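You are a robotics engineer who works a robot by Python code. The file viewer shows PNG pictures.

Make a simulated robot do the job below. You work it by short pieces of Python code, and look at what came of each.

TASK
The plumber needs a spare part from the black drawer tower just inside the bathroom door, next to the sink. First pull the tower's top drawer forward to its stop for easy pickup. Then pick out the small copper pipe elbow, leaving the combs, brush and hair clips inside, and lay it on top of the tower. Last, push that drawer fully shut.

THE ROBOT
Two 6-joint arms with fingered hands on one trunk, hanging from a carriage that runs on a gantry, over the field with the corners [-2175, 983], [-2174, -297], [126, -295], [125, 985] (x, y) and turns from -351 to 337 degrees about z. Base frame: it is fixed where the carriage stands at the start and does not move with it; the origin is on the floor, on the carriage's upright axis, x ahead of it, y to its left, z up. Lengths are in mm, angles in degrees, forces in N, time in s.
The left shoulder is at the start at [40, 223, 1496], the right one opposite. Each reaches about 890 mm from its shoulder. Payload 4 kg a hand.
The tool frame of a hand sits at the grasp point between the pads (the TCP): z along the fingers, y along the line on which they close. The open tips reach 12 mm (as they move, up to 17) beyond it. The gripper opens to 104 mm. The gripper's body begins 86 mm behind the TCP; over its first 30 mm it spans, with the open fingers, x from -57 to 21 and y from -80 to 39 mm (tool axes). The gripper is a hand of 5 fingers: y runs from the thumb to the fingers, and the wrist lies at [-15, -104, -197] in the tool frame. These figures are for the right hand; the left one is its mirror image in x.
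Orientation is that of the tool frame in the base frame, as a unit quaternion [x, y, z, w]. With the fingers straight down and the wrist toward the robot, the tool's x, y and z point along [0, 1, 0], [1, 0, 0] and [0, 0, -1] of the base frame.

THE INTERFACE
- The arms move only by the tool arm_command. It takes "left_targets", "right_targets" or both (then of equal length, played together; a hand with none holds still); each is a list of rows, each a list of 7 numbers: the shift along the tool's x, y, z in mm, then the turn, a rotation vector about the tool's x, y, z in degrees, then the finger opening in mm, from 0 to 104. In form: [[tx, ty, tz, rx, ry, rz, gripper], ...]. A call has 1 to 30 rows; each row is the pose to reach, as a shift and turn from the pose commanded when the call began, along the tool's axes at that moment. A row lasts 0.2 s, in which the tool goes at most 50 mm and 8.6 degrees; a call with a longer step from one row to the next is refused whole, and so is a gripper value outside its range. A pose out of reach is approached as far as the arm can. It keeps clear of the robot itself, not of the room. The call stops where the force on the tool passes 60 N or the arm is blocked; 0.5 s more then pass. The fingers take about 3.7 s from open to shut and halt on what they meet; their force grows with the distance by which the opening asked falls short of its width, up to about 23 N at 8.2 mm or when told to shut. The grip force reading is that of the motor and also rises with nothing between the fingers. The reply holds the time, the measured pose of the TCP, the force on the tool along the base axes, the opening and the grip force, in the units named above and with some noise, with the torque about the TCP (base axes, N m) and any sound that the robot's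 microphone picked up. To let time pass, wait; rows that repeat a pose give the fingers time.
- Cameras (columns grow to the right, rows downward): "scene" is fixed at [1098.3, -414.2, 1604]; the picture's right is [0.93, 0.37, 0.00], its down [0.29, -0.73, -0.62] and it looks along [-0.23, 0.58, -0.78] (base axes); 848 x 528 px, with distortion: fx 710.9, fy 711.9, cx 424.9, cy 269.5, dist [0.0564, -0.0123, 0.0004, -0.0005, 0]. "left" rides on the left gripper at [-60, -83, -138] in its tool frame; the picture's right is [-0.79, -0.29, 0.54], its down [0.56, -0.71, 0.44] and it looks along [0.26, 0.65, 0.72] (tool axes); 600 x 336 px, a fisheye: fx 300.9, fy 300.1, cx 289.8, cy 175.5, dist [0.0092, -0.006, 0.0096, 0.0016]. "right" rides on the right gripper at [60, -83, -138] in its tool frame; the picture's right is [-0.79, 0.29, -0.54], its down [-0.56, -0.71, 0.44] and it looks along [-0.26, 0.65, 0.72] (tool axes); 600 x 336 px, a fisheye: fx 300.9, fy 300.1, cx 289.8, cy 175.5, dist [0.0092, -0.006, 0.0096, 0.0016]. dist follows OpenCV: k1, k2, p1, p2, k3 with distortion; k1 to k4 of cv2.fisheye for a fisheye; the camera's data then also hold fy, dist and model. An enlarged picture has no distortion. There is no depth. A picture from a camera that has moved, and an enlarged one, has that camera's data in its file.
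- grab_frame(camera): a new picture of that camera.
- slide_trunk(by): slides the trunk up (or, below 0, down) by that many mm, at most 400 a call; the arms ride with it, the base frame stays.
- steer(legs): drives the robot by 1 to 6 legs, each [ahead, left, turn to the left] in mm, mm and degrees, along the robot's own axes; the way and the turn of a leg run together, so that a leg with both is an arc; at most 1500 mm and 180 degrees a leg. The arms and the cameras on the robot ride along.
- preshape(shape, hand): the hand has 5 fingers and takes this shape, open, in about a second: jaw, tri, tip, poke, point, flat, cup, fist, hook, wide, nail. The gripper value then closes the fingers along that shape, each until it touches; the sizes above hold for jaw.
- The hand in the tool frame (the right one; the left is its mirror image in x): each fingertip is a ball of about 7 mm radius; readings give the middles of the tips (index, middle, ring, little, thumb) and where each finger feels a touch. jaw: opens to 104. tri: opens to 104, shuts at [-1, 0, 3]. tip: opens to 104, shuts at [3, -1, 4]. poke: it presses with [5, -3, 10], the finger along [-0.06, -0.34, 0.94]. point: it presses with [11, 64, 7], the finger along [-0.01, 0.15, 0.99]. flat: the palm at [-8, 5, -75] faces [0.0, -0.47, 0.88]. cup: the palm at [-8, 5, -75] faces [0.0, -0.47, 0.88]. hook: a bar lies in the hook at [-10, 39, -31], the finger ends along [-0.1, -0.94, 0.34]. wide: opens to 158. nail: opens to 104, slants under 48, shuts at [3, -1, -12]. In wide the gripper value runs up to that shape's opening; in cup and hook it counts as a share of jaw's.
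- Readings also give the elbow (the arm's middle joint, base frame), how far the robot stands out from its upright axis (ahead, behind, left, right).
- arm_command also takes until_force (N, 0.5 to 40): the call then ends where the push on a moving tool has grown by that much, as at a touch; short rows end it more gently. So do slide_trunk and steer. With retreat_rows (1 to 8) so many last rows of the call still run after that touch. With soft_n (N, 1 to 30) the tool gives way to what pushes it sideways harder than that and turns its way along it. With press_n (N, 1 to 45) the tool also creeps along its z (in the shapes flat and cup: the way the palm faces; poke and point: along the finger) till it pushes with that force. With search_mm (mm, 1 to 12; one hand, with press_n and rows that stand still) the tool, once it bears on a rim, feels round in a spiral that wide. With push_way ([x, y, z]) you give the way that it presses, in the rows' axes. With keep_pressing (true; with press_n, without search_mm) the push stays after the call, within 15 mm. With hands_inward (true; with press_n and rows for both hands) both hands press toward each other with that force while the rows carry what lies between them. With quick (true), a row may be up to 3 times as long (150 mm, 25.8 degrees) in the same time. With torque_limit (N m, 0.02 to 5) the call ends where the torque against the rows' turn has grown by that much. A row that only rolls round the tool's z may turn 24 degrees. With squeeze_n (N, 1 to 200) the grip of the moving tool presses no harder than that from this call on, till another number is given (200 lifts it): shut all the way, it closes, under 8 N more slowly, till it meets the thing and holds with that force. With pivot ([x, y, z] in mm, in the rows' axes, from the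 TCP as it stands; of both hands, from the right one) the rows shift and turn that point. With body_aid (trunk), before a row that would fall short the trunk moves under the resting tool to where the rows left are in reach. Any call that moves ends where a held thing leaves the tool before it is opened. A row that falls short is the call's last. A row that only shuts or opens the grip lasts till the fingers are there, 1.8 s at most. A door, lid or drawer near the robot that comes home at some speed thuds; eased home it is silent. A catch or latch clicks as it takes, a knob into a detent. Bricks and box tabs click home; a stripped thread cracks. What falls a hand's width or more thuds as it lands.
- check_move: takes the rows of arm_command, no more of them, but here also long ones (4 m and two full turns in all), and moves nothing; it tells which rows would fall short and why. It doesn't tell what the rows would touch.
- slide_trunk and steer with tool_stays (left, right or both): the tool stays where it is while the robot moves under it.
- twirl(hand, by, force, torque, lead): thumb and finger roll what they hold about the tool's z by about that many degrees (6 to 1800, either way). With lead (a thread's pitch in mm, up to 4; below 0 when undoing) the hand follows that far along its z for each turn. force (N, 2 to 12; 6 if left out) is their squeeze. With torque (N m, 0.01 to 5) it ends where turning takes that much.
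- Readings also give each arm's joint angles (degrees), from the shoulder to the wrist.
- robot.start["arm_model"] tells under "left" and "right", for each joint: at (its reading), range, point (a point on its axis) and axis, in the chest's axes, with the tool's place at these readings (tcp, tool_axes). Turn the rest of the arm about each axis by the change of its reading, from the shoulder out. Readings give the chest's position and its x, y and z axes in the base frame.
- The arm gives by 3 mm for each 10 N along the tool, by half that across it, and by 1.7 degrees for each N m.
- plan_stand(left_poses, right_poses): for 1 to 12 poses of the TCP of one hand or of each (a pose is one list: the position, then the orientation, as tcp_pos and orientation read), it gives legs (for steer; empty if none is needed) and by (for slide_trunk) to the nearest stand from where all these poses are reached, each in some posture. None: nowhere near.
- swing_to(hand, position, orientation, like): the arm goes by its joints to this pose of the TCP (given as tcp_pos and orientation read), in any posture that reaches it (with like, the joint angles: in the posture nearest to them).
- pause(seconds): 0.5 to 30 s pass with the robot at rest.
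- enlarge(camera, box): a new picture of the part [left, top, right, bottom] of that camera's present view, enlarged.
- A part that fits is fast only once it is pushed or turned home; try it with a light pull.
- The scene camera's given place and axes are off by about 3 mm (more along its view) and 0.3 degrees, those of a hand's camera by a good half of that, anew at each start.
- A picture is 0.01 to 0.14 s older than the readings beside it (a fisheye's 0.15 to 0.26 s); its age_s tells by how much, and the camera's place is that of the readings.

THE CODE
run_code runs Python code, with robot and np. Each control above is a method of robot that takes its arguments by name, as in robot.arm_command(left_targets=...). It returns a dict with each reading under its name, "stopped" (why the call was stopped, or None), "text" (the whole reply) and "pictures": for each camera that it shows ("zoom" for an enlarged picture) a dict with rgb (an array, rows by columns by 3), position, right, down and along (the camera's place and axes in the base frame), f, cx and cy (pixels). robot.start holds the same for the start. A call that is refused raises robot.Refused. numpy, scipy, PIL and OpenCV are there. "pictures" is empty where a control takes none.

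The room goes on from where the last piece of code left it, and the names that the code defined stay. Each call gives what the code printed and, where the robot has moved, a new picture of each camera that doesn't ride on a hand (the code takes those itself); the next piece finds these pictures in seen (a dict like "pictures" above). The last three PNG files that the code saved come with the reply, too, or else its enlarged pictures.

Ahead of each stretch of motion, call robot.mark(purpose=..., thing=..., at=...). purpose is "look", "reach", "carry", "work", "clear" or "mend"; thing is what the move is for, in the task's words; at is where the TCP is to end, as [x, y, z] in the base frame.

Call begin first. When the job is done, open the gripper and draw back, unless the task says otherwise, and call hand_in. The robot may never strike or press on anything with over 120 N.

Request:
begin()

```text
The code runs in /workdir/runs/start0.
t: 0.0
left_tcp_pos: [381.6, 238.3, 1169.5]
left_orientation: [0.707, 0.707, 0.0, 0.001]
left_force: [1.0, -0.3, -0.8]
left_moment: [0.03, 0.01, -0.01]
left_width: 103.6
left_finger_force: 0.1
left_shape: jaw
left_fingertips: [[-10.4, 57.6, 3.5], [10.0, 59.3, 3.1], [30.7, 59.2, 0.3], [54.8, 55.2, -18.1], [0.4, -58.6, 1.5]]
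left_joint angles: [-56.5, 137.7, 0.0, 142.9, -2.8, -55.5, 139.4]
left_elbow: [265.1, 454.8, 1610.6]
right_tcp_pos: [585.0, -215.5, 959.1]
right_orientation: [0.707, 0.707, 0.0, 0.0]
right_force: [-0.6, -0.5, 0.6]
right_moment: [0.01, -0.01, 0.01]
right_width: 103.5
right_finger_force: 0.1
right_shape: jaw
right_fingertips: [[10.9, 58.3, 2.9], [-10.4, 59.0, 4.0], [-31.2, 58.6, -0.4], [-54.8, 55.1, -18.3], [-0.2, -59.3, 2.3]]
right_joint angles: [16.9, -7.0, 0.0, 74.3, -8.0, -54.4, 2.3]
right_elbow: [173.2, -180.5, 1178.8]
trunk travel left (down, up): [-749.0, 51.0]
robot x, y, heading: [4.0, 1.2, -0.2]
stands out: [660.0, 94.0, 534.0, 285.0]
chest position: [-0.8, -0.0, 1496.3]
chest axes: [[1.0, 0.0, 0.0], [0.0, 1.0, 0.0], [0.0, 0.0, 1.0]]
at 0 s; pictures: scene
```

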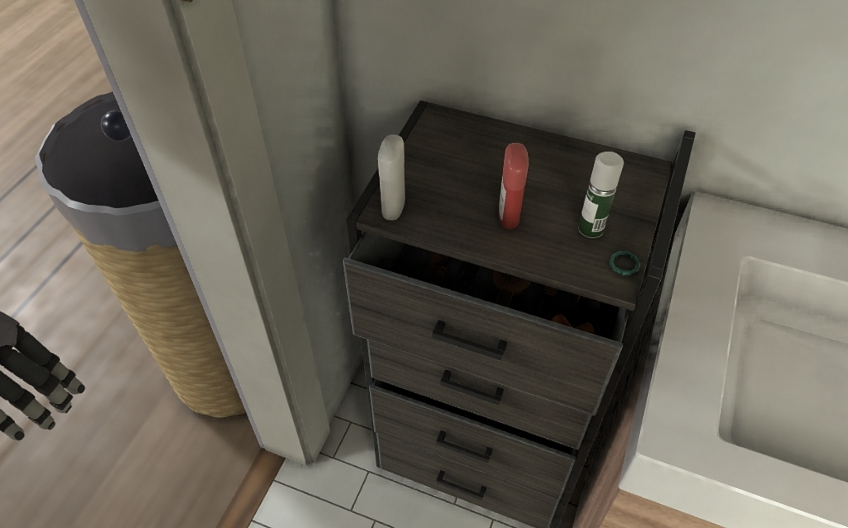

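```python
import numpy as np, cv2, json
from PIL import Image
print({k:(v if k not in('pictures','text') else '') for k,v in robot.start.items()})
P={}
for c in ['scene','left','right']:
    r=robot.grab_frame(camera=c)
    p=r['pictures'][c]; P[c]=p
    print(c,{k:v for k,v in p.items() if k!='rgb'})
    Image.fromarray(p['rgb']).resize((p['rgb'].shape[1]*2,p['rgb'].shape[0]*2),Image.LANCZOS).save(c+'.png')
```

```text
{'stopped': None, 'text': '', 't': 0.0, 'left_tcp_pos': [381.6, 238.3, 1169.5], 'left_orientation': [0.707, 0.707, 0.0, 0.001], 'left_force': [1.0, -0.3, -0.8], 'left_moment': [0.03, 0.01, -0.01], 'left_width': 103.6, 'left_finger_force': 0.1, 'left_shape': 'jaw', 'left_fingertips': [[-10.4, 57.6, 3.5], [10.0, 59.3, 3.1], [30.7, 59.2, 0.3], [54.8, 55.2, -18.1], [0.4, -58.6, 1.5]], 'left_joint angles': [-56.5, 137.7, 0.0, 142.9, -2.8, -55.5, 139.4], 'left_elbow': [265.1, 454.8, 1610.6], 'right_tcp_pos': [585.0, -215.5, 959.1], 'right_orientation': [0.707, 0.707, 0.0, 0.0], 'right_force': [-0.6, -0.5, 0.6], 'right_moment': [0.01, -0.01, 0.01], 'right_width': 103.5, 'right_finger_force': 0.1, 'right_shape': 'jaw', 'right_fingertips': [[10.9, 58.3, 2.9], [-10.4, 59.0, 4.0], [-31.2, 58.6, -0.4], [-54.8, 55.1, -18.3], [-0.2, -59.3, 2.3]], 'right_joint angles': [16.9, -7.0, 0.0, 74.3, -8.0, -54.4, 2.3], 'right_elbow': [173.2, -180.5, 1178.8], 'trunk travel left (down, up)': [-749.0, 51.0], 'robot x, y, heading': [4.0, 1.2, -0.2], 'stands out': [660.0, 94.0, 534.0, 285.0], 'chest position': [-0.8, -0.0, 1496.3], 'chest axes': [[1.0, 0.0, 0.0], [0.0, 1.0, 0.0], [0.0, 0.0, 1.0]], 'pictures': '', 'arm_model': {'left': {'at': [-56.52, 137.73, 0.0, 142.92, -2.84, -55.54, 139.37], 'range': [[-66.0, 170.0], [-23.0, 147.0], [0.0, 0.0], [2.0, 144.0], [-164.0, 164.0], [-115.0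, 115.0], [-172.0, 172.0]], 'point': [[40.0, 152.4, 0.0], [40.0, 223.0, 0.0], [103.7, 292.4, 42.2], [269.1, 454.5, 115.3], [277.9, 413.7, 20.7], [276.9, 253.5, -128.9], [310.0, 253.5, -172.8]], 'axis': [[0.0, -1.0, 0.0], [0.5517, 0.0, -0.834], [0.0, 0.0, 0.0], [-0.561, 0.7399, -0.3711], [0.1597, 0.5366, 0.8286], [-0.52, 0.7592, -0.3915], [-0.6015, -0.0001, 0.7989]], 'slides': [False, False, False, False, False, False, False], 'tcp': [381.3, 238.5, -326.2], 'tool_axes': [[0.0002, 1.0, 0.0003], [1.0, -0.0002, -0.0004], [-0.0004, 0.0003, -1.0]]}, 'right': {'at': [16.95, -6.96, 0.0, 74.33, -8.04, -54.41, 2.31], 'range': [[-66.0, 170.0], [-23.0, 147.0], [0.0, 0.0], [2.0, 144.0], [-164.0, 164.0], [-115.0, 115.0], [-172.0, 172.0]], 'point': [[40.0, -152.3, 0.0], [40.0, -223.0, 0.0], [69.9, -210.5, -98.0], [168.5, -181.3, -317.9], [267.9, -174.5, -345.6], [479.8, -230.2, -339.0], [512.9, -230.1, -382.9]], 'axis': [[0.0, -1.0, 0.0], [-0.9566, 0.0, -0.2915], [0.0, 0.0, 0.0], [0.0353, -0.9926, -0.1159], [0.9992, 0.0327, 0.0242], [0.0322, -0.9992, 0.024], [0.6018, 0.0002, -0.7987]], 'slides': [False, False, False, False, False, False, False], 'tcp': [584.2, -215.1, -536.2], 'tool_axes': [[0.0, 1.0, 0.0002], [1.0, 0.0, -0.0001], [-0.0001, 0.0002, -1.0]]}}}
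scene {'position': array([1098.3, -414.2, 1604. ]), 'right': array([0.9302, 0.367 , 0.    ]), 'down': array([ 0.287 , -0.7274, -0.6233]), 'along': array([-0.2288,  0.5799, -0.7819]), 'f': 710.9, 'cx': 424.9, 'cy': 269.5, 'fy': 711.9, 'dist': array([ 0.0564, -0.0123,  0.0004, -0.0005,  0.    ]), 'model': 'radial', 'age_s': 0.108}
left {'position': array([ 297. ,  177.9, 1308. ]), 'right': array([-0.2891, -0.7892, -0.5418]), 'down': array([-0.706 ,  0.558 , -0.4361]), 'along': array([ 0.6465,  0.2564, -0.7186]), 'f': 300.9, 'cx': 289.8, 'cy': 175.5, 'fy': 300.1, 'dist': array([ 0.0092, -0.006 ,  0.0096,  0.0016]), 'model': 'fisheye', 'age_s': 0.207}
right {'position': array([ 500.3, -154.6, 1096.6]), 'right': array([ 0.2889, -0.7875,  0.5445]), 'down': array([-0.7051, -0.5598, -0.4355]), 'along': array([ 0.6477, -0.258 , -0.7169]), 'f': 300.9, 'cx': 289.8, 'cy': 175.5, 'fy': 300.1, 'dist': array([ 0.0092, -0.006 ,  0.0096,  0.0016]), 'model': 'fisheye', 'age_s': 0.183}
at 0 s; pictures: scene.png, left.png, right.png
```

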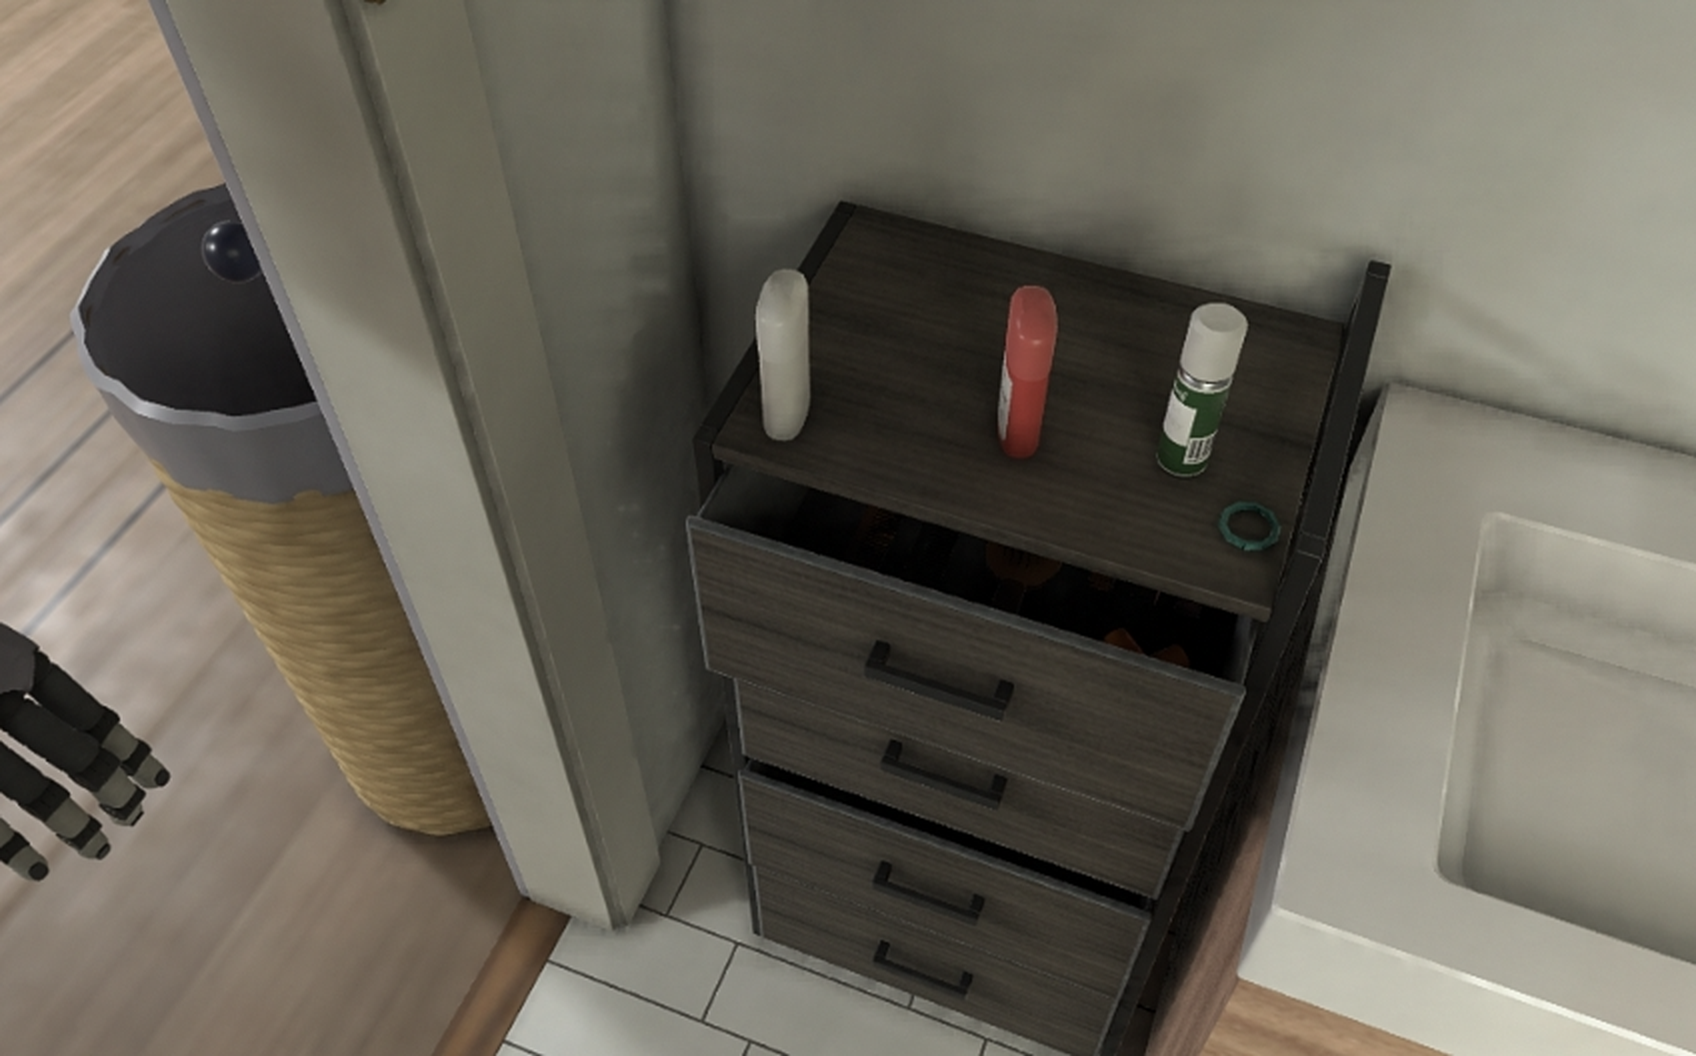

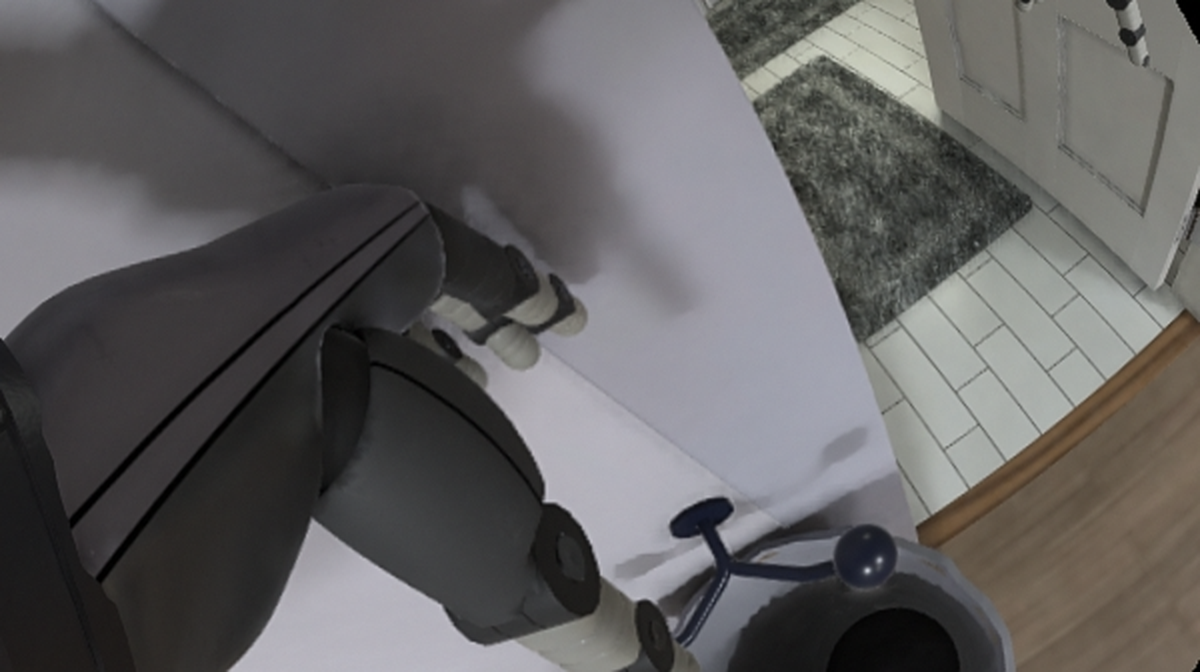

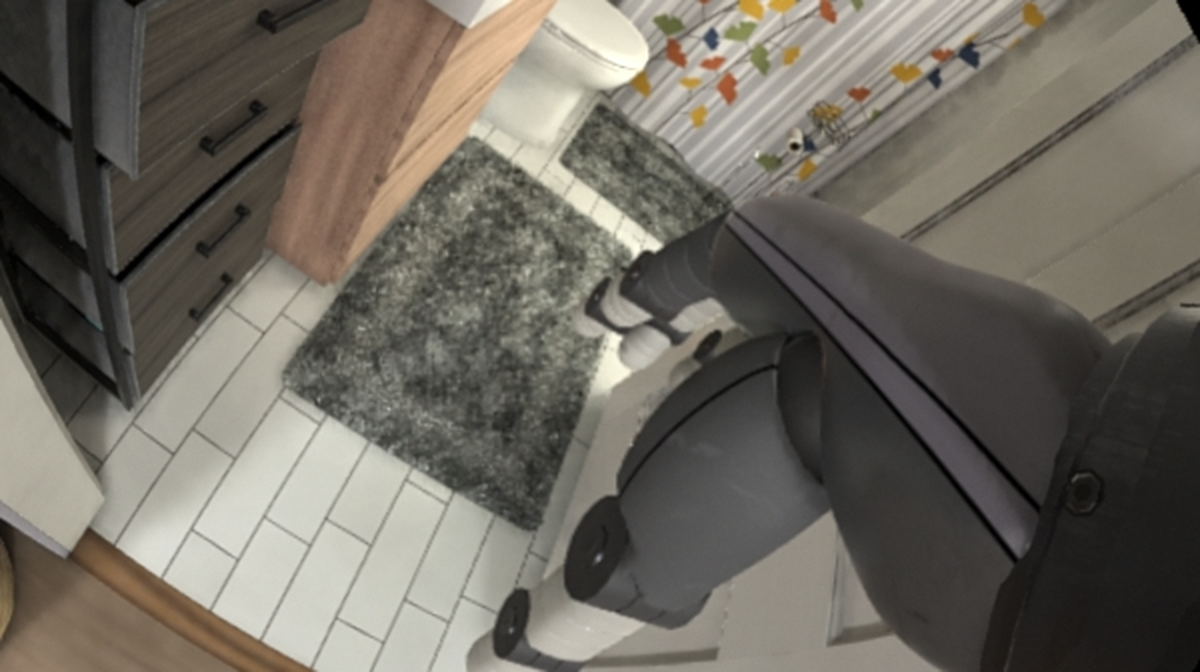

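```python
from scipy.spatial.transform import Rotation as Rot
def ray(p,u,v):
    K=np.array([[p['f'],0,p['cx']],[0,p.get('fy',p['f']),p['cy']],[0,0,1.]])
    pt=np.array([[[u,v]]],float)
    m=p.get('model')
    if m=='fisheye': x,y=cv2.fisheye.undistortPoints(pt,K,np.array(p['dist']))[0,0]
    elif m=='radial': x,y=cv2.undistortPoints(pt,K,np.array(p['dist']))[0,0]
    else: x,y=(u-K[0,2])/K[0,0],(v-K[1,2])/K[1,1]
    d=x*np.array(p['right'])+y*np.array(p['down'])+np.array(p['along'])
    return np.array(p['position'],float),d/np.linalg.norm(d)
def onz(p,u,v,z):
    o,d=ray(p,u,v); return o+d*(z-o[2])/d[2]
def onplane(p,u,v,p0,n):
    o,d=ray(p,u,v); return o+d*np.dot(np.array(p0)-o,n)/np.dot(d,n)
def proj(p,X):
    X=np.atleast_2d(np.array(X,float))-np.array(p['position'])
    c=np.stack([X@np.array(p['right']),X@np.array(p['down']),X@np.array(p['along'])],1)
    m=p.get('model'); fx=p['f']; fy=p.get('fy',fx)
    if m=='fisheye':
        r=np.hypot(c[:,0],c[:,1]); th=np.arctan2(r,c[:,2]); k=p['dist']
        td=th*(1+k[0]*th**2+k[1]*th**4+k[2]*th**6+k[3]*th**8)
        return np.stack([p['cx']+fx*td*c[:,0]/r,p['cy']+fy*td*c[:,1]/r],1)
    K=np.array([[fx,0,p['cx']],[0,fy,p['cy']],[0,0,1.]])
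    return cv2.projectPoints(c,np.zeros(3),np.zeros(3),K,np.array(p['dist']) if m=='radial' else np.zeros(5))[0][:,0]
def tri(*rs):
    A=np.zeros((3,3));b=np.zeros(3)
    for o,d in rs:
        M=np.eye(3)-np.outer(d,d);A+=M;b+=M@o
    X=np.linalg.solve(A,b)
    return X,[round(float(np.linalg.norm(np.cross(X-o,d))),1) for o,d in rs]
def gam(rgb,g=0.5): return (255*(rgb/255.)**g).astype(np.uint8)
def zoom(cam,box,name,g=0.6):
    p=robot.enlarge(camera=cam,box=box)['pictures']['zoom']
    Image.fromarray(gam(p['rgb'],g)).save(name); print(name,p['rgb'].shape,p['f'],p['cx'],p['cy'])
    return p
np.set_printoptions(precision=1,suppress=True)
Z1=zoom('scene',[330,220,650,440],'z1.png')
Z2=zoom('right',[0,0,220,220],'z2.png')
Z3=zoom('scene',[470,250,640,360],'z3.png',0.45)
```

```text
z1.png (527, 848, 3) 1710.3 268.4 118.8
z2.png (600, 600, 3) 414.5 698.3 466.7
z3.png (527, 848, 3) 3414.1 -198.4 93.3
at 0 s; pictures: z1.png, z2.png, z3.png
```

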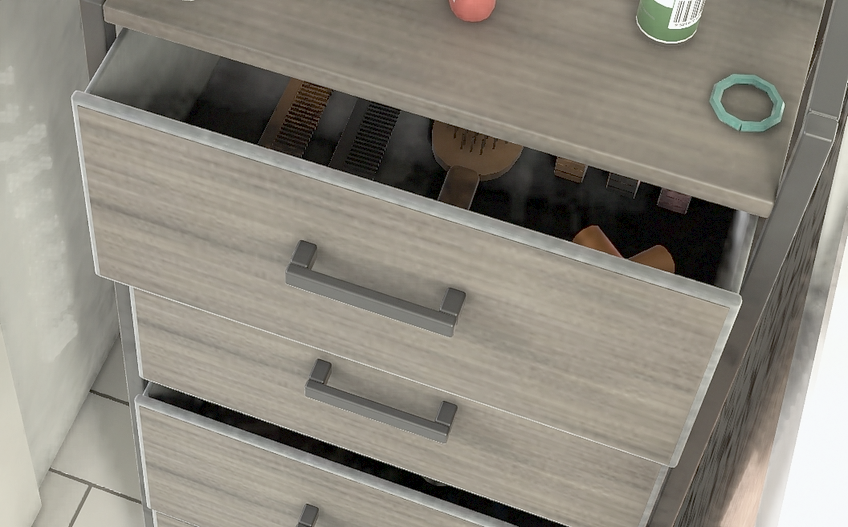

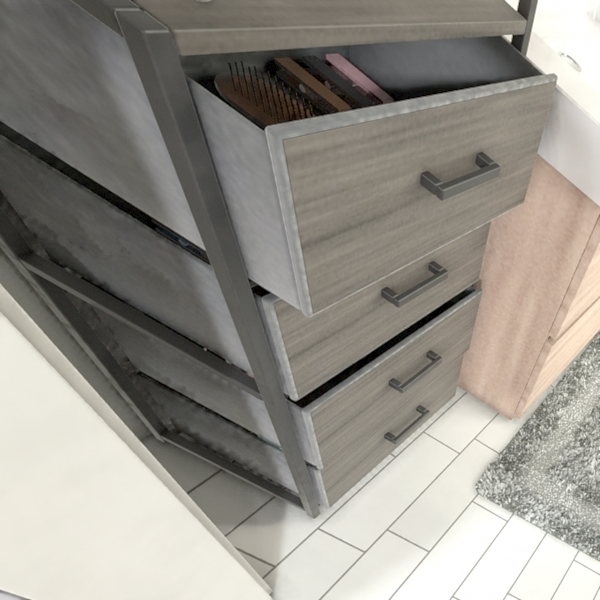

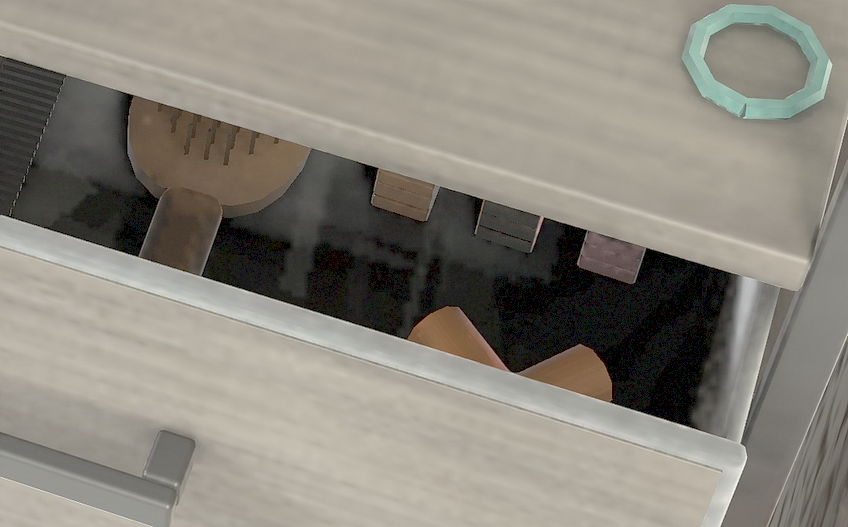

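```python
S=P['scene'];R_=P['right'];L_=P['left']
pts={'TL':((74,96),(272,131)),'TR':((741,300),(556,77)),'BL':((96,275),(309,316)),'BR':((676,466),(524,201)),
'hL_top':((287,266),(442,189)),'hR_top':((455,317),(499,166)),'hL_bot':((287,283),(442,199)),'hR_bot':((452,336),(498,176)),
'hL_root':((301,240),(422,173)),'hR_root':((466,291),(482,152)),
'h2L':((306,383),(397,299)),'h2R':((448,428),(447,271)),'topFR':((773,203),(527,20)),'topFL':((105,8),(175,31))}
for k,(a,b) in pts.items(): print(k,*tri(ray(Z1,*a),ray(Z2,*b)))
for n,uv in {'jamb out':(263,447),'jamb':(309,464),'jamb2':(317,458),'jamb3':(330,432),'wall':(362,365),'leg':(378,467)}.items(): print(n,onz(S,*uv,0))
for n,uv in {'jamb out':(34,279),'jamb':(52,250),'leg':(66,204),'vanity':(166,142),'vanity back':(135,124),'door far':(300,180),'door':(275,280)}.items(): print(n,onz(R_,*uv,0))
for n,uv in {'door hinge':(578,145),'door far':(470,57),'thr':(594,158),'thr2':(460,265)}.items(): print(n,onz(L_,*uv,0))
Z4=zoom('right',[100,0,190,60],'z4.png')
Z5=zoom('scene',[420,305,520,370],'z5.png')
Z6=zoom('scene',[330,80,720,320],'z6.png')
```

```text
TL [761.8 130.7 834.5] [0.1, 0.1]
TR [1151.8  135.7  831.1] [0.7, 0.7]
BL [762.1 127.5 653.3] [1.5, 1.5]
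BR [1151.9  132.   651.9] [1.3, 1.3]
hL_top [904.8 105.5 769.7] [0.7, 0.7]
hR_top [1006.5  108.   768.5] [1.5, 1.5]
hL_bot [905.9 103.8 757.4] [0.8, 0.8]
hR_bot [1007.1  105.5  755.4] [0.4, 0.4]
hL_root [905.5 126.9 769.2] [0.1, 0.1]
hR_root [1006.8  129.2  767.7] [0.2, 0.2]
h2L [905.2 146.9 571.4] [1.6, 1.6]
h2R [1006.5  149.6  567.8] [0.2, 0.2]
topFR [1153.2  185.4  857.1] [0.0, 0.0]
topFL [759.8 181.6 857. ] [0.5, 0.5]
jamb out [467.6 128.5   0. ]
jamb [589.7 130.3   0. ]
jamb2 [600.5 150.4   0. ]
jamb3 [599.5 221.1   0. ]
wall [593.2 420.    0. ]
leg [744.2 182.7   0. ]
jamb out [475.4 129.7   0. ]
jamb [595.4 132.3   0. ]
leg [760.2 190.2   0. ]
vanity [1234.6   31.1    0. ]
vanity back [1216.8  190.5    0. ]
door far [1506.6 -610.5    0. ]
door [ 958.2 -665.7    0. ]
door hinge [ 619.1 -683.1    0. ]
door far [1418.9 -663.9    0. ]
thr [ 522.3 -697.1    0. ]
thr2 [525.1 105.5   0. ]
z4.png (600, 600, 3) 1253.9 1054.1 1052.5
z5.png (527, 848, 3) 5778.0 57.8 -288.1
z6.png (527, 848, 3) 1556.8 207.4 414.4
at 0 s; pictures: z4.png, z5.png, z6.png
```

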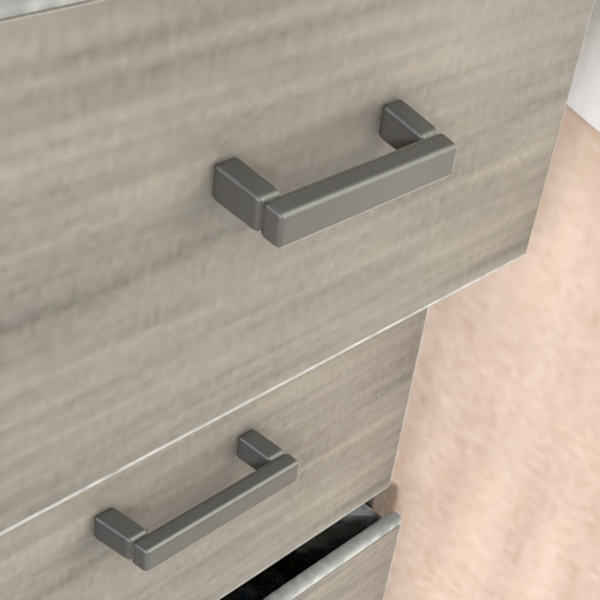

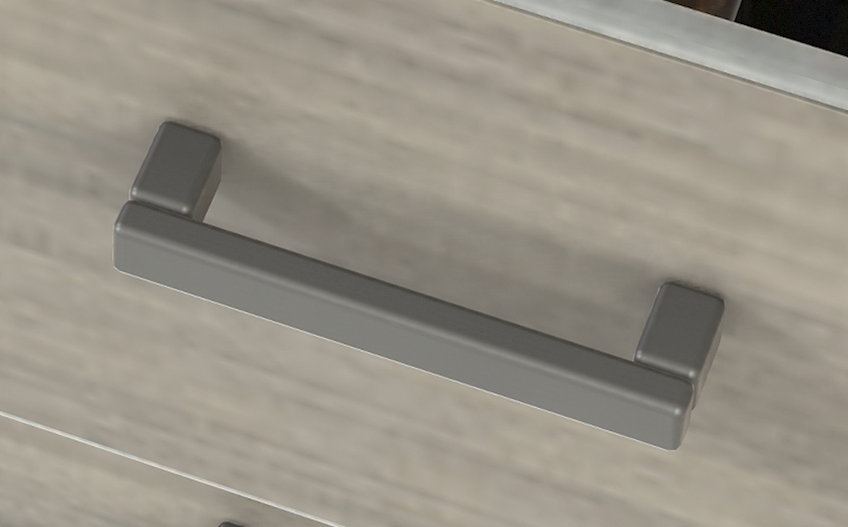

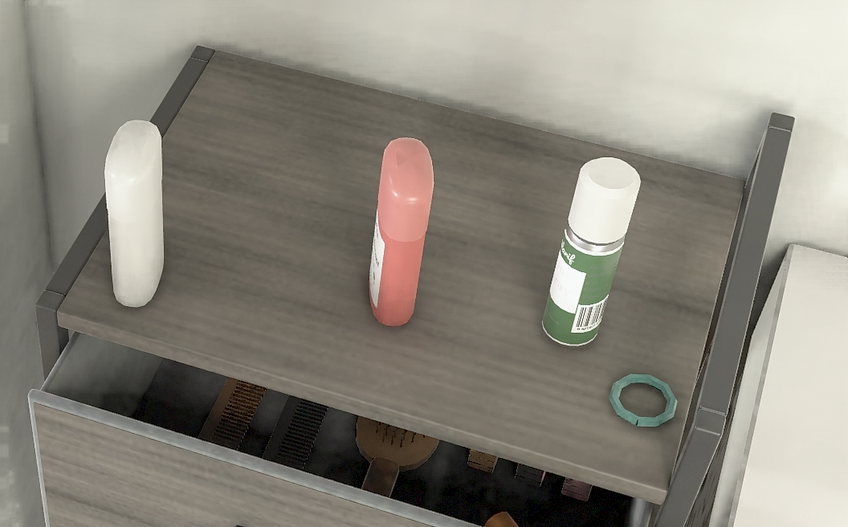

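```python
pts={'barL_topfront':((117,228),(281,213)),'barL_botfront':((116,269),(280,247)),'barR_topfront':((682,410),(455,145)),'barR_botfront':((677,449),(452,174)),
'barL_topback':((127,201),(264,203)),'rootL_left':((166,121),(214,164)),'rootL_right':((220,137),(234,156)),'rootR_left':((665,281),(382,104)),'rootR_right':((724,297),(399,99))}
for k,(a,b) in pts.items(): print(k,*tri(ray(Z5,*a),ray(Z4,*b)))
for n,uv in {'top BL':(215,52),'top BR':(745,182),'top FL':(58,314),'top FR':(667,490),'white front':(133,305),'white back':(155,265),'red front':(392,325),'green':(570,325),'ring':(643,402)}.items(): print(n,onz(Z6,*uv,857))
for z in (700,720,740,760,780): print(z,'pink',onz(Z3,612,265,z),onz(Z2,334,57,z),'brush',onz(Z3,218,130,z),onz(Z2,262,100,z),'elbow',onz(Z3,440,320,z),onz(Z3,595,365,z))
Z7=zoom('left',[250,150,600,336],'z7.png',0.8)
Z8=zoom('right',[20,0,150,60],'z8.png',0.6)
Z9=zoom('right',[300,0,600,336],'z9.png',0.7)
```

```text
barL_topfront [905.1 103.7 769.1] [0.7, 0.7]
barL_botfront [905.3 103.  756.8] [0.5, 0.5]
barR_topfront [1006.9  105.   767.7] [0.4, 0.4]
barR_botfront [1007.2  104.2  756.2] [0.2, 0.2]
barL_topback [904.6 109.6 768.5] [0.5, 0.5]
rootL_left [904.9 127.7 768.4] [0.4, 0.4]
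rootL_right [914.9 128.  768.4] [0.4, 0.4]
rootR_left [996.3 128.8 767.9] [0.7, 0.7]
rootR_right [1006.7  129.   767.8] [0.3, 0.3]
top BL [756.9 466.8 857. ]
top BR [1152.1  469.8  857. ]
top FL [759.3 181.6 857. ]
top FR [1153.3  186.3  857. ]
white front [801.3 206.7 857. ]
white back [800.7 245.1 857. ]
red front [963.2 251.8 857. ]
green [1069.6  293.8  857. ]
ring [1126.4  247.7  857. ]
700 pink [1105.5  286.6  700. ] [1065.8  357.3  700. ] brush [969.6 292.9 700. ] [924.4 312.8 700. ] elbow [1059.   244.9  700. ] [1109.4  246.   700. ]
720 pink [1105.3  271.1  720. ] [1037.3  331.5  720. ] brush [972.5 277.3 720. ] [903.  289.2 720. ] elbow [1059.9  230.3  720. ] [1109.2  231.4  720. ]
740 pink [1105.1  255.6  740. ] [1008.7  305.7  740. ] brush [975.3 261.6 740. ] [881.6 265.6 740. ] elbow [1060.7  215.7  740. ] [1108.9  216.8  740. ]
760 pink [1105.   240.1  760. ] [980.2 279.9 760. ] brush [978.2 246.  760. ] [860.2 242.  760. ] elbow [1061.6  201.1  760. ] [1108.7  202.2  760. ]
780 pink [1104.8  224.6  780. ] [951.7 254.1 780. ] brush [981.  230.3 780. ] [838.8 218.5 780. ] elbow [1062.5  186.5  780. ] [1108.4  187.6  780. ]
z7.png (600, 600, 3) 261.8 38.3 38.3
z8.png (600, 600, 3) 641.1 938.6 746.3
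z9.png (600, 600, 3) 139.9 299.8 299.8
at 0 s; pictures: z7.png, z8.png, z9.png
```

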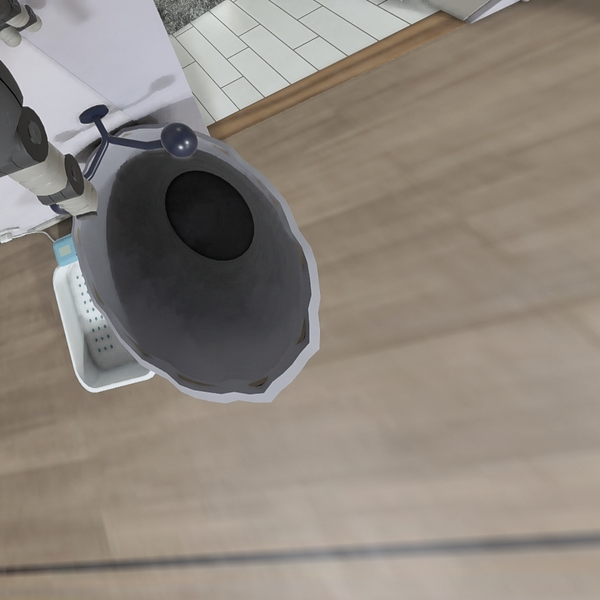

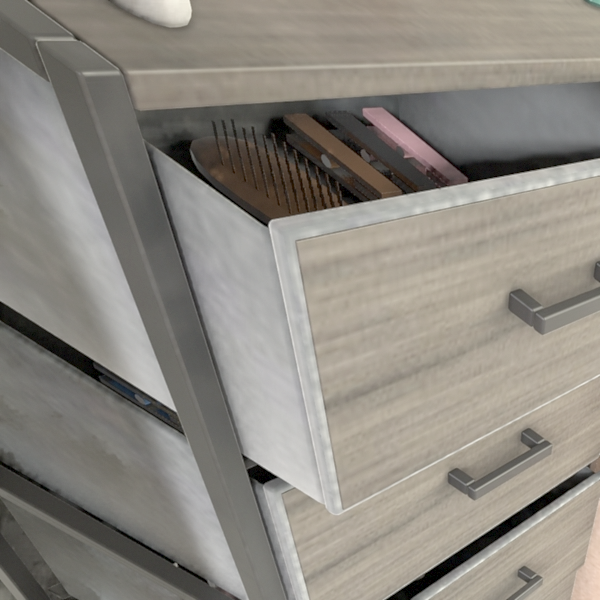

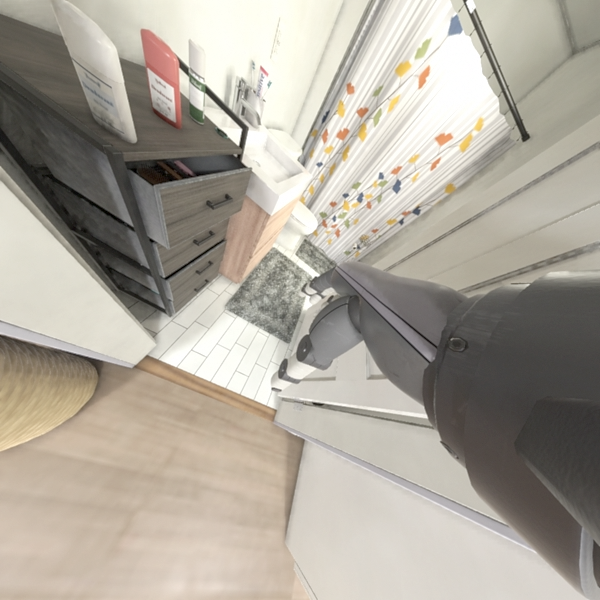

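```python
from scipy.optimize import least_squares
AM=robot.start['arm_model']
def fk(q,side='right'):
    m=AM[side]; R=np.eye(3); t=np.zeros(3); pts=[]
    for i in range(7):
        p=np.array(m['point'][i]); a=np.array(m['axis'][i]); pts.append(R@p+t)
        if np.linalg.norm(a)>0:
            Ri=Rot.from_rotvec(a/np.linalg.norm(a)*np.radians(q[i]-m['at'][i])).as_matrix()
            t=R@(p-Ri@p)+t; R=R@Ri
    return R@np.array(m['tcp'])+t, R@np.array(m['tool_axes']).T, np.array(pts)
def Rz(a): return Rot.from_euler('z',a,degrees=True).as_matrix()
def Rx(a): return Rot.from_euler('x',a,degrees=True).as_matrix()
def Ry(a): return Rot.from_euler('y',a,degrees=True).as_matrix()
IDX=[0,1,3,4,5,6]; RNG=np.array(AM['right']['range'])[IDX]
def ik(pos,R,stand,q0):
    x,y,h,z=stand; C=Rz(h); pc=C.T@(np.array(pos)-[x,y,z]); Rc=C.T@R
    def full(v): q=np.zeros(7); q[IDX]=v; return q
    def f(v):
        p,Rr,_=fk(full(v)); return np.r_[p-pc,200*Rot.from_matrix(Rr.T@Rc).as_rotvec()]
    s=least_squares(f,np.clip(np.array(q0,float)[IDX],RNG[:,0]+.1,RNG[:,1]-.1),bounds=(RNG[:,0],RNG[:,1]),max_nfev=60)
    q=full(s.x); pts=fk(q)[2]@C.T+[x,y,z]
    return q,np.linalg.norm(s.fun),pts
Rdown=np.array([[0,1,0],[1,0,0],[0,0,-1.]])
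Rover=np.array([[-1,0,0],[0,0,1],[0,1,0.]]).T   # fingers on top
Runder=np.array([[1,0,0],[0,0,-1],[0,1,0.]]).T  # thumb on top
q0=robot.start['right_joint angles']
print('ball',tri(ray(S,115,125),ray(L_,433,278)))
for z in (600,650,700,750): print(z,[onz(Z7,*uv,z)[:2] for uv in [(320,320),(272,402),(150,370),(250,170)]],[onz(S,*uv,z)[:2] for uv in [(37,160),(60,197),(120,212),(55,122)]])
print('basket2',onz(Z7,85,390,200),onz(Z7,155,375,200), 'corner',onz(Z9,287,542,0),onz(Z9,305,440,0),onz(Z9,275,423,0),onz(Z9,305,598,0))
for stand in [(120,-50,50,1000),(120,-50,60,1000),(120,-50,60,900),(120,-80,70,1000)]:
  print('stand',stand)
  for nm,R,ps in [('over',Rz(-25)@Rx(-10)@Rover,[(956,108,762),(956,-80,762)]),('under',Rz(-25)@Runder,[(956,108,762),(956,-80,762)]),
     ('pick0',Rdown,[(1085,70,675)]),('pick15',Ry(-15)@Rdown,[(1085,70,675),(1085,70,900)]),('place',Rz(30)@Ry(-15)@Rdown,[(885,225,872)])]:
    for p in ps:
        q,e,pts=ik(p,R,stand,[40,40,0,50,0,-30,0]); print('  ',nm,p,q,round(e,1),'elbow',pts[3],'wrist',pts[5])
```

```text
ball (array([370. , 191.7, 906.3]), [3.0, 3.0])
600 [array([127.4, 180.9]), array([ 65., 306.]), array([122. , 473.2]), array([326.6, 125.9])] [array([-28. , 305.9]), array([ 81.9, 238.2]), array([211.6, 247.4]), array([-72.3, 414.5])]
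650 [array([139.4, 180.7]), array([ 81.4, 296.9]), array([134.4, 452.4]), array([324.5, 129.6])] [array([ 28.1, 270.1]), array([132.5, 205.7]), array([255.8, 214.4]), array([-14. , 373.2])]
700 [array([151.3, 180.5]), array([ 97.8, 287.9]), array([146.7, 431.5]), array([322.4, 133.2])] [array([ 84.1, 234.2]), array([183.2, 173.2]), array([299.9, 181.5]), array([ 44.3, 332. ])]
750 [array([163.3, 180.3]), array([114.2, 278.8]), array([159.1, 410.7]), array([320.3, 136.9])] [array([140.2, 198.3]), array([233.8, 140.7]), array([344.1, 148.5]), array([102.6, 290.7])]
basket2 [ 17.4 862.1 200. ] [ 12.6 631.2 200. ] corner [  68.  -987.6    0. ] [ 453.7 -975.5    0. ] [ 477.9 -714.7    0. ] [  -69.6 -1153.7     0. ]
stand (120, -50, 50, 1000)
   over (956, 108, 762) [ 34.4  32.7   0.   29.4 -16.5  63.4  48.2] 0.0 elbow [ 580.2 -137.8  778.3] wrist [879.9 -90.8 693.5]
   over (956, -80, 762) [21.3 47.1  0.  26.1 -4.5 78.1 54.8] 0.0 elbow [ 582.5 -238.   792.9] wrist [ 879.9 -278.8  693.5]
   under (956, 108, 762) [  27.8   49.6    0.    59.7 -101.2   56.   -47.2] 0.0 elbow [ 601.4 -230.8  816.9] wrist [859.1 -64.3 866.5]
   under (956, -80, 762) [-24.5  82.5   0.   66.4 -24.9  37.  -83.5] 1.7 elbow [ 583.6 -375.2  946.7] wrist [ 861.2 -252.3  866. ]
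   pick0 (1085, 70, 675) [ 69.9  26.2   0.    8.7 -12.4 -40.8  34.9] 40.7 elbow [625.9 -30.2 922.2] wrist [929.2  34.5 864.9]
   pick15 (1085, 70, 675) [ 67.2  25.1   0.    5.5 -30.  -29.3  51. ] 14.4 elbow [620.5 -27.4 907.3] wrist [917.   46.8 836.5]
   pick15 (1085, 70, 900) [ 90.4  25.6   0.    6.1 -25.4 -49.9  32.5] 0.1 elbow [ 629.7  -20.6 1032.3] wrist [ 933.    54.9 1063.4]
   place (885, 225, 872) [ 53.9  12.1   0.   81.2  -3.6 -84.8  12.2] 0.0 elbow [558.   13.  826.4] wrist [ 761.   136.  1035.5]
stand (120, -50, 60, 1000)
   over (956, 108, 762) [11.9 45.4  0.  48.5  9.1 55.8 41. ] 0.0 elbow [ 584.9 -180.5  769.7] wrist [879.9 -90.8 693.5]
   over (956, -80, 762) [-10.5  58.3   0.   42.8  29.5  75.3  44.2] 0.0 elbow [ 585.  -276.   816.6] wrist [ 879.9 -278.8  693.5]
   under (956, 108, 762) [ -4.1  72.2   0.   67.4 -66.9  35.8 -49.4] 0.0 elbow [ 628.2 -271.1  893. ] wrist [859.1 -64.3 866.5]
   under (956, -80, 762) [ -36.4   81.8    0.    45.5   -1.9   58.2 -101.6] 49.7 elbow [ 625.6 -301.3  942.5] wrist [ 925.3 -268.8  846. ]
   pick0 (1085, 70, 675) [ 66.6  38.1   0.   10.5  -4.4 -45.   31.1] 20.0 elbow [647.3  -7.4 920.5] wrist [954.6  45.9 868.4]
   pick15 (1085, 70, 675) [ 50.8  37.5   0.   29.2 -10.  -42.9  43.1] 0.0 elbow [630.  -32.  851.1] wrist [933.1  54.9 838.5]
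   pick15 (1085, 70, 900) [ 68.9  40.7   0.   42.6  -8.3 -68.7  26.9] 0.0 elbow [654.5 -18.7 934.3] wrist [ 933.1   54.9 1063.5]
   place (885, 225, 872) [ 44.3  30.5   0.   93.2   7.3 -89.8  21.4] 0.0 elbow [598.9 -16.3 809. ] wrist [ 761.   136.  1035.5]
stand (120, -50, 60, 900)
   over (956, 108, 762) [-0.7 60.   0.  73.2 33.9 40.8 30.7] 0.0 elbow [ 605.3 -251.5  727.7] wrist [879.9 -90.8 693.4]
   over (956, -80, 762) [-54.5  88.3   0.   63.5  79.9  88.1  29.9] 14.2 elbow [ 635.7 -290.7  869.5] wrist [ 896.7 -279.3  680.4]
   under (956, 108, 762) [ -5.8  85.9   0.   70.  -58.3  39.1 -43.4] 9.4 elbow [ 644.2 -274.5  872.6] wrist [868.7 -58.6 869.1]
   under (956, -80, 762) [ -7.   84.5   0.   30.5 -34.3  79.  -83.3] 66.6 elbow [ 642.7 -275.6  863.5] wrist [ 955.8 -267.8  869.7]
   pick0 (1085, 70, 675) [ 78.6  39.1   0.    9.7  -8.6 -54.7  26.5] 11.0 elbow [655.   -3.7 877.1] wrist [966.   50.1 868.5]
   pick15 (1085, 70, 675) [ 53.1  40.7   0.   43.6  -4.8 -58.6  36.1] 0.0 elbow [640.8 -42.6 767.7] wrist [933.1  54.9 838.5]
   pick15 (1085, 70, 900) [ 90.7  37.6   0.   26.2 -19.2 -68.   21.3] 0.0 elbow [651.1   3.8 933.5] wrist [ 933.1   54.9 1063.5]
   place (885, 225, 872) [ 60.1  28.1   0.   87.9   4.4 -99.   14.6] 0.0 elbow [612.6  33.  774.8] wrist [ 761.   136.  1035.5]
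stand (120, -80, 70, 1000)
   over (956, 108, 762) [-11.3  57.6   0.   61.2  42.8  56.2  23.8] 0.0 elbow [ 614.1 -224.2  813.4] wrist [879.9 -90.8 693.4]
   over (956, -80, 762) [-42.2  67.2   0.   54.2  63.6  83.3  30.1] 0.0 elbow [ 618.3 -290.3  880.8] wrist [ 879.9 -278.8  693.4]
   under (956, 108, 762) [-28.1  82.1   0.   60.5 -18.3  31.3 -79.8] 43.2 elbow [ 665.1 -231.   944.2] wrist [908.3 -53.5 852.6]
   under (956, -80, 762) [ -57.5   80.6    0.    35.9   23.    70.4 -111.8] 69.2 elbow [ 651.6 -264.1  944.3] wrist [ 950.5 -285.1  834.8]
   pick0 (1085, 70, 675) [ 61.5  48.2   0.   12.3   2.6 -47.6  30.9] 10.5 elbow [658.1  -3.3 917. ] wrist [966.9  50.2 870.2]
   pick15 (1085, 70, 675) [ 34.1  49.7   0.   41.7   1.8 -48.7  50.2] 0.0 elbow [641.  -67.5 832.5] wrist [933.1  55.  838.5]
   pick15 (1085, 70, 900) [ 56.8  55.    0.   51.9   2.1 -73.4  32.2] 0.0 elbow [670.2 -44.3 917.1] wrist [ 933.1   54.9 1063.5]
   place (885, 225, 872) [ 31.9  51.    0.   99.2  19.6 -87.8  36.9] 0.0 elbow [642.4 -78.6 832. ] wrist [ 761.   136.  1035.5]
at 0 s; pictures: none, as the robot has not moved
```

```python
Z10=zoom('left',[300,100,600,336],'z10.png',0.8)
im=cv2.imread('z10.png')
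for X in [(42,382,640),(-202,356,1095),(42,382,0),(-202,356,0),(-300,550,0)]:
    u=proj(Z10,X)[0]; cv2.circle(im,(int(u[0]),int(u[1])),4,(0,0,255) if X[2] else (0,255,0),-1)
cv2.imwrite('z10.png',im)
for st in [(122,-60,68),(122,-100,68)]:
  print('stand',st)
  p1=np.r_[st[:2],0]+Rz(26)@np.array([585,-215.5,959]); R1=Rz(26)@Rdown; q=q0
  print('hand after leg 1',p1)
  for h,z,dz in [(26,1496,0),(45,1496,0),(st[2],1496,0),(st[2],1350,0),(st[2],1200,0),(st[2],1170,0),(st[2],980,-190)]:
      q,e,pts=ik(p1+[0,0,dz],R1,(st[0],st[1],h,z),q); print('  ',h,z,q,round(e,1),'elbow',pts[3])
  Rg=Rz(-25)@Rx(-7)@Rover
  for y in (60,108,0,-80):
      q,e,pts=ik((956,y,762),Rg,(*st,980),q); print('   handle',y,q,round(e,1),'elbow',pts[3],'wrist',pts[5])
  for z in (1040,1080):
    for p,R in [((1066,90,674),Ry(-22)@Rz(45)@Rdown),((1066,90,880),Ry(-22)@Rz(45)@Rdown),((885,225,872),Ry(-22)@Rz(45)@Rdown)]:
      q,e,pts=ik(p,R,(*st,z),[40,40,0,50,0,-30,0]); print('   pick',z,p,q,round(e,1),'elbow',pts[3],'wrist',pts[5])
```

```text
z10.png (600, 600, 3) 235.2 95.4 95.4
stand (122, -60, 68)
hand after leg 1 [742.3   2.8 959. ]
   26 1496 [ 17.1  -6.9   0.   74.   -8.  -54.2   2.3] 0.0 elbow [ 353.9 -149.1 1178.4]
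   45 1496 [ -0.1  14.4   0.   91.6   0.5 -56.8  23.4] 0.0 elbow [ 389.3 -228.8 1162.6]
   68 1496 [-38.4  47.1   0.  101.6  -1.5 -43.7  79.5] 0.0 elbow [ 532.  -313.7 1293.7]
   68 1350 [-48.2  72.7   0.  123.3   2.9 -70.6 101.8] 56.2 elbow [ 627.3 -281.6 1259.3]
   68 1200 [ -13.3   64.3    0.   138.    18.3 -114.9   75. ] 102.6 elbow [ 629.5 -227.1 1047.9]
   68 1170 [  -8.3   72.2    0.   137.2   30.8 -115.    78.1] 107.3 elbow [ 653.  -215.5 1061.5]
   68 980 [  -8.3   72.2    0.   137.2   30.8 -115.    78.2] 107.3 elbow [ 653.  -215.5  871.5]
   handle 60 [-43.   78.5   0.   73.1 -86.1 -71.6 172. ] 95.1 elbow [ 647.1 -255.7  909.2] wrist [783.1 -75.9 695.5]
   handle 108 [-33.5  75.7   0.   73.9 -90.9 -61.1 172. ] 85.6 elbow [ 644.6 -251.6  892.2] wrist [785.8 -42.3 711.2]
   handle 0 [-51.7  79.2   0.   71.1 -82.7 -82.  172. ] 111.0 elbow [ 645.2 -262.6  916.4] wrist [ 779.  -119.1  675.5]
   handle -80 [-61.5  78.4   0.   67.8 -79.6 -92.7 172. ] 135.4 elbow [ 639.  -275.6  920.5] wrist [ 771.9 -182.3  655.6]
   pick 1040 (1066, 90, 674) [ 20.8  53.9   0.   51.9  39.3 -32.6  -6.9] 0.0 elbow [ 639.  -117.5  861. ] wrist [933.5   5.5 833.2]
   pick 1040 (1066, 90, 880) [ 24.9  70.    0.   69.8  46.2 -54.6   0.7] 0.0 elbow [ 672.4 -156.2  946.1] wrist [ 933.5    5.5 1039.2]
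   pick 1040 (885, 225, 872) [ 25.   49.    0.  102.   17.  -81.1  19.8] 0.0 elbow [630.6 -89.9 848.3] wrist [ 752.6  140.5 1031.2]
   pick 1080 (1066, 90, 674) [ 25.5  50.    0.   42.6  41.1 -27.8 -15.1] 0.0 elbow [633.9 -91.4 893.2] wrist [933.5   5.5 833.1]
   pick 1080 (1066, 90, 880) [ 19.6  69.    0.   69.2  45.7 -49.2   2.9] 0.0 elbow [ 667.7 -161.9  973.8] wrist [ 933.5    5.5 1039.2]
   pick 1080 (885, 225, 872) [ 20.   48.    0.  100.9  14.8 -75.9  22. ] 0.0 elbow [ 621.  -102.8  874. ] wrist [ 752.6  140.5 1031.2]
stand (122, -100, 68)
hand after leg 1 [742.3 -37.2 959. ]
   26 1496 [ 17.1  -6.9   0.   74.   -8.  -54.2   2.3] 0.0 elbow [ 353.9 -189.1 1178.4]
   45 1496 [ -0.1  14.4   0.   91.6   0.5 -56.8  23.4] 0.0 elbow [ 389.3 -268.8 1162.6]
   68 1496 [-38.4  47.1   0.  101.6  -1.5 -43.7  79.5] 0.0 elbow [ 532.  -353.7 1293.7]
   68 1350 [-48.2  72.7   0.  123.3   2.9 -70.6 101.8] 56.2 elbow [ 627.3 -321.6 1259.3]
   68 1200 [ -13.3   64.3    0.   138.    18.3 -114.9   75. ] 102.6 elbow [ 629.5 -267.1 1047.9]
   68 1170 [  -8.3   72.2    0.   137.2   30.8 -115.    78.1] 107.3 elbow [ 653.  -255.5 1061.5]
   68 980 [  -8.3   72.2    0.   137.2   30.8 -115.    78.2] 107.3 elbow [ 653.  -255.5  871.5]
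   handle 60 [-35.4  76.4   0.   73.9 -89.9 -63.  172. ] 86.9 elbow [ 645.4 -292.4  896.3] wrist [785.4 -88.  708.9]
   handle 108 [-22.9  70.7   0.   73.5 -97.6 -51.2 172. ] 81.0 elbow [ 638.6 -283.4  863.2] wrist [787.5 -51.7 719.6]
   handle 0 [-46.2  79.    0.   72.5 -84.7 -75.3 172. ] 100.0 elbow [ 646.9 -297.7  912.5] wrist [ 781.8 -129.9  688.6]
   handle -80 [-56.8  79.    0.   69.5 -81.1 -87.7 172. ] 123.0 elbow [ 642.5 -308.6  918.7] wrist [ 775.8 -189.9  664.3]
   pick 1040 (1066, 90, 674) [ 31.   48.5   0.   45.1  33.3 -33.7 -10.8] 0.0 elbow [ 636.4 -109.9  860.2] wrist [933.5   5.5 833.1]
   pick 1040 (1066, 90, 880) [ 39.4  59.4   0.   64.   35.  -60.1  -6.1] 0.0 elbow [ 668.7 -132.4  923.8] wrist [ 933.5    5.5 1039.2]
   pick 1040 (885, 225, 872) [ 34.3  38.3   0.   94.5   8.5 -82.1  11.9] 0.0 elbow [608.  -62.2 834.1] wrist [ 752.6  140.5 1031.2]
   pick 1080 (1066, 90, 674) [ 36.6  45.3   0.   33.2  36.  -27.1 -20. ] 0.0 elbow [633.6 -81.6 903.7] wrist [933.5   5.5 833.1]
   pick 1080 (1066, 90, 880) [ 34.   58.9   0.   63.5  35.5 -54.9  -4.1] 0.0 elbow [ 663.5 -141.3  949.5] wrist [ 933.5    5.5 1039.2]
   pick 1080 (885, 225, 872) [ 29.5  37.8   0.   93.6   7.4 -77.1  14.2] 0.0 elbow [599.3 -77.1 858.2] wrist [ 752.6  140.5 1031.2]
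at 0 s; pictures: z10.png
```

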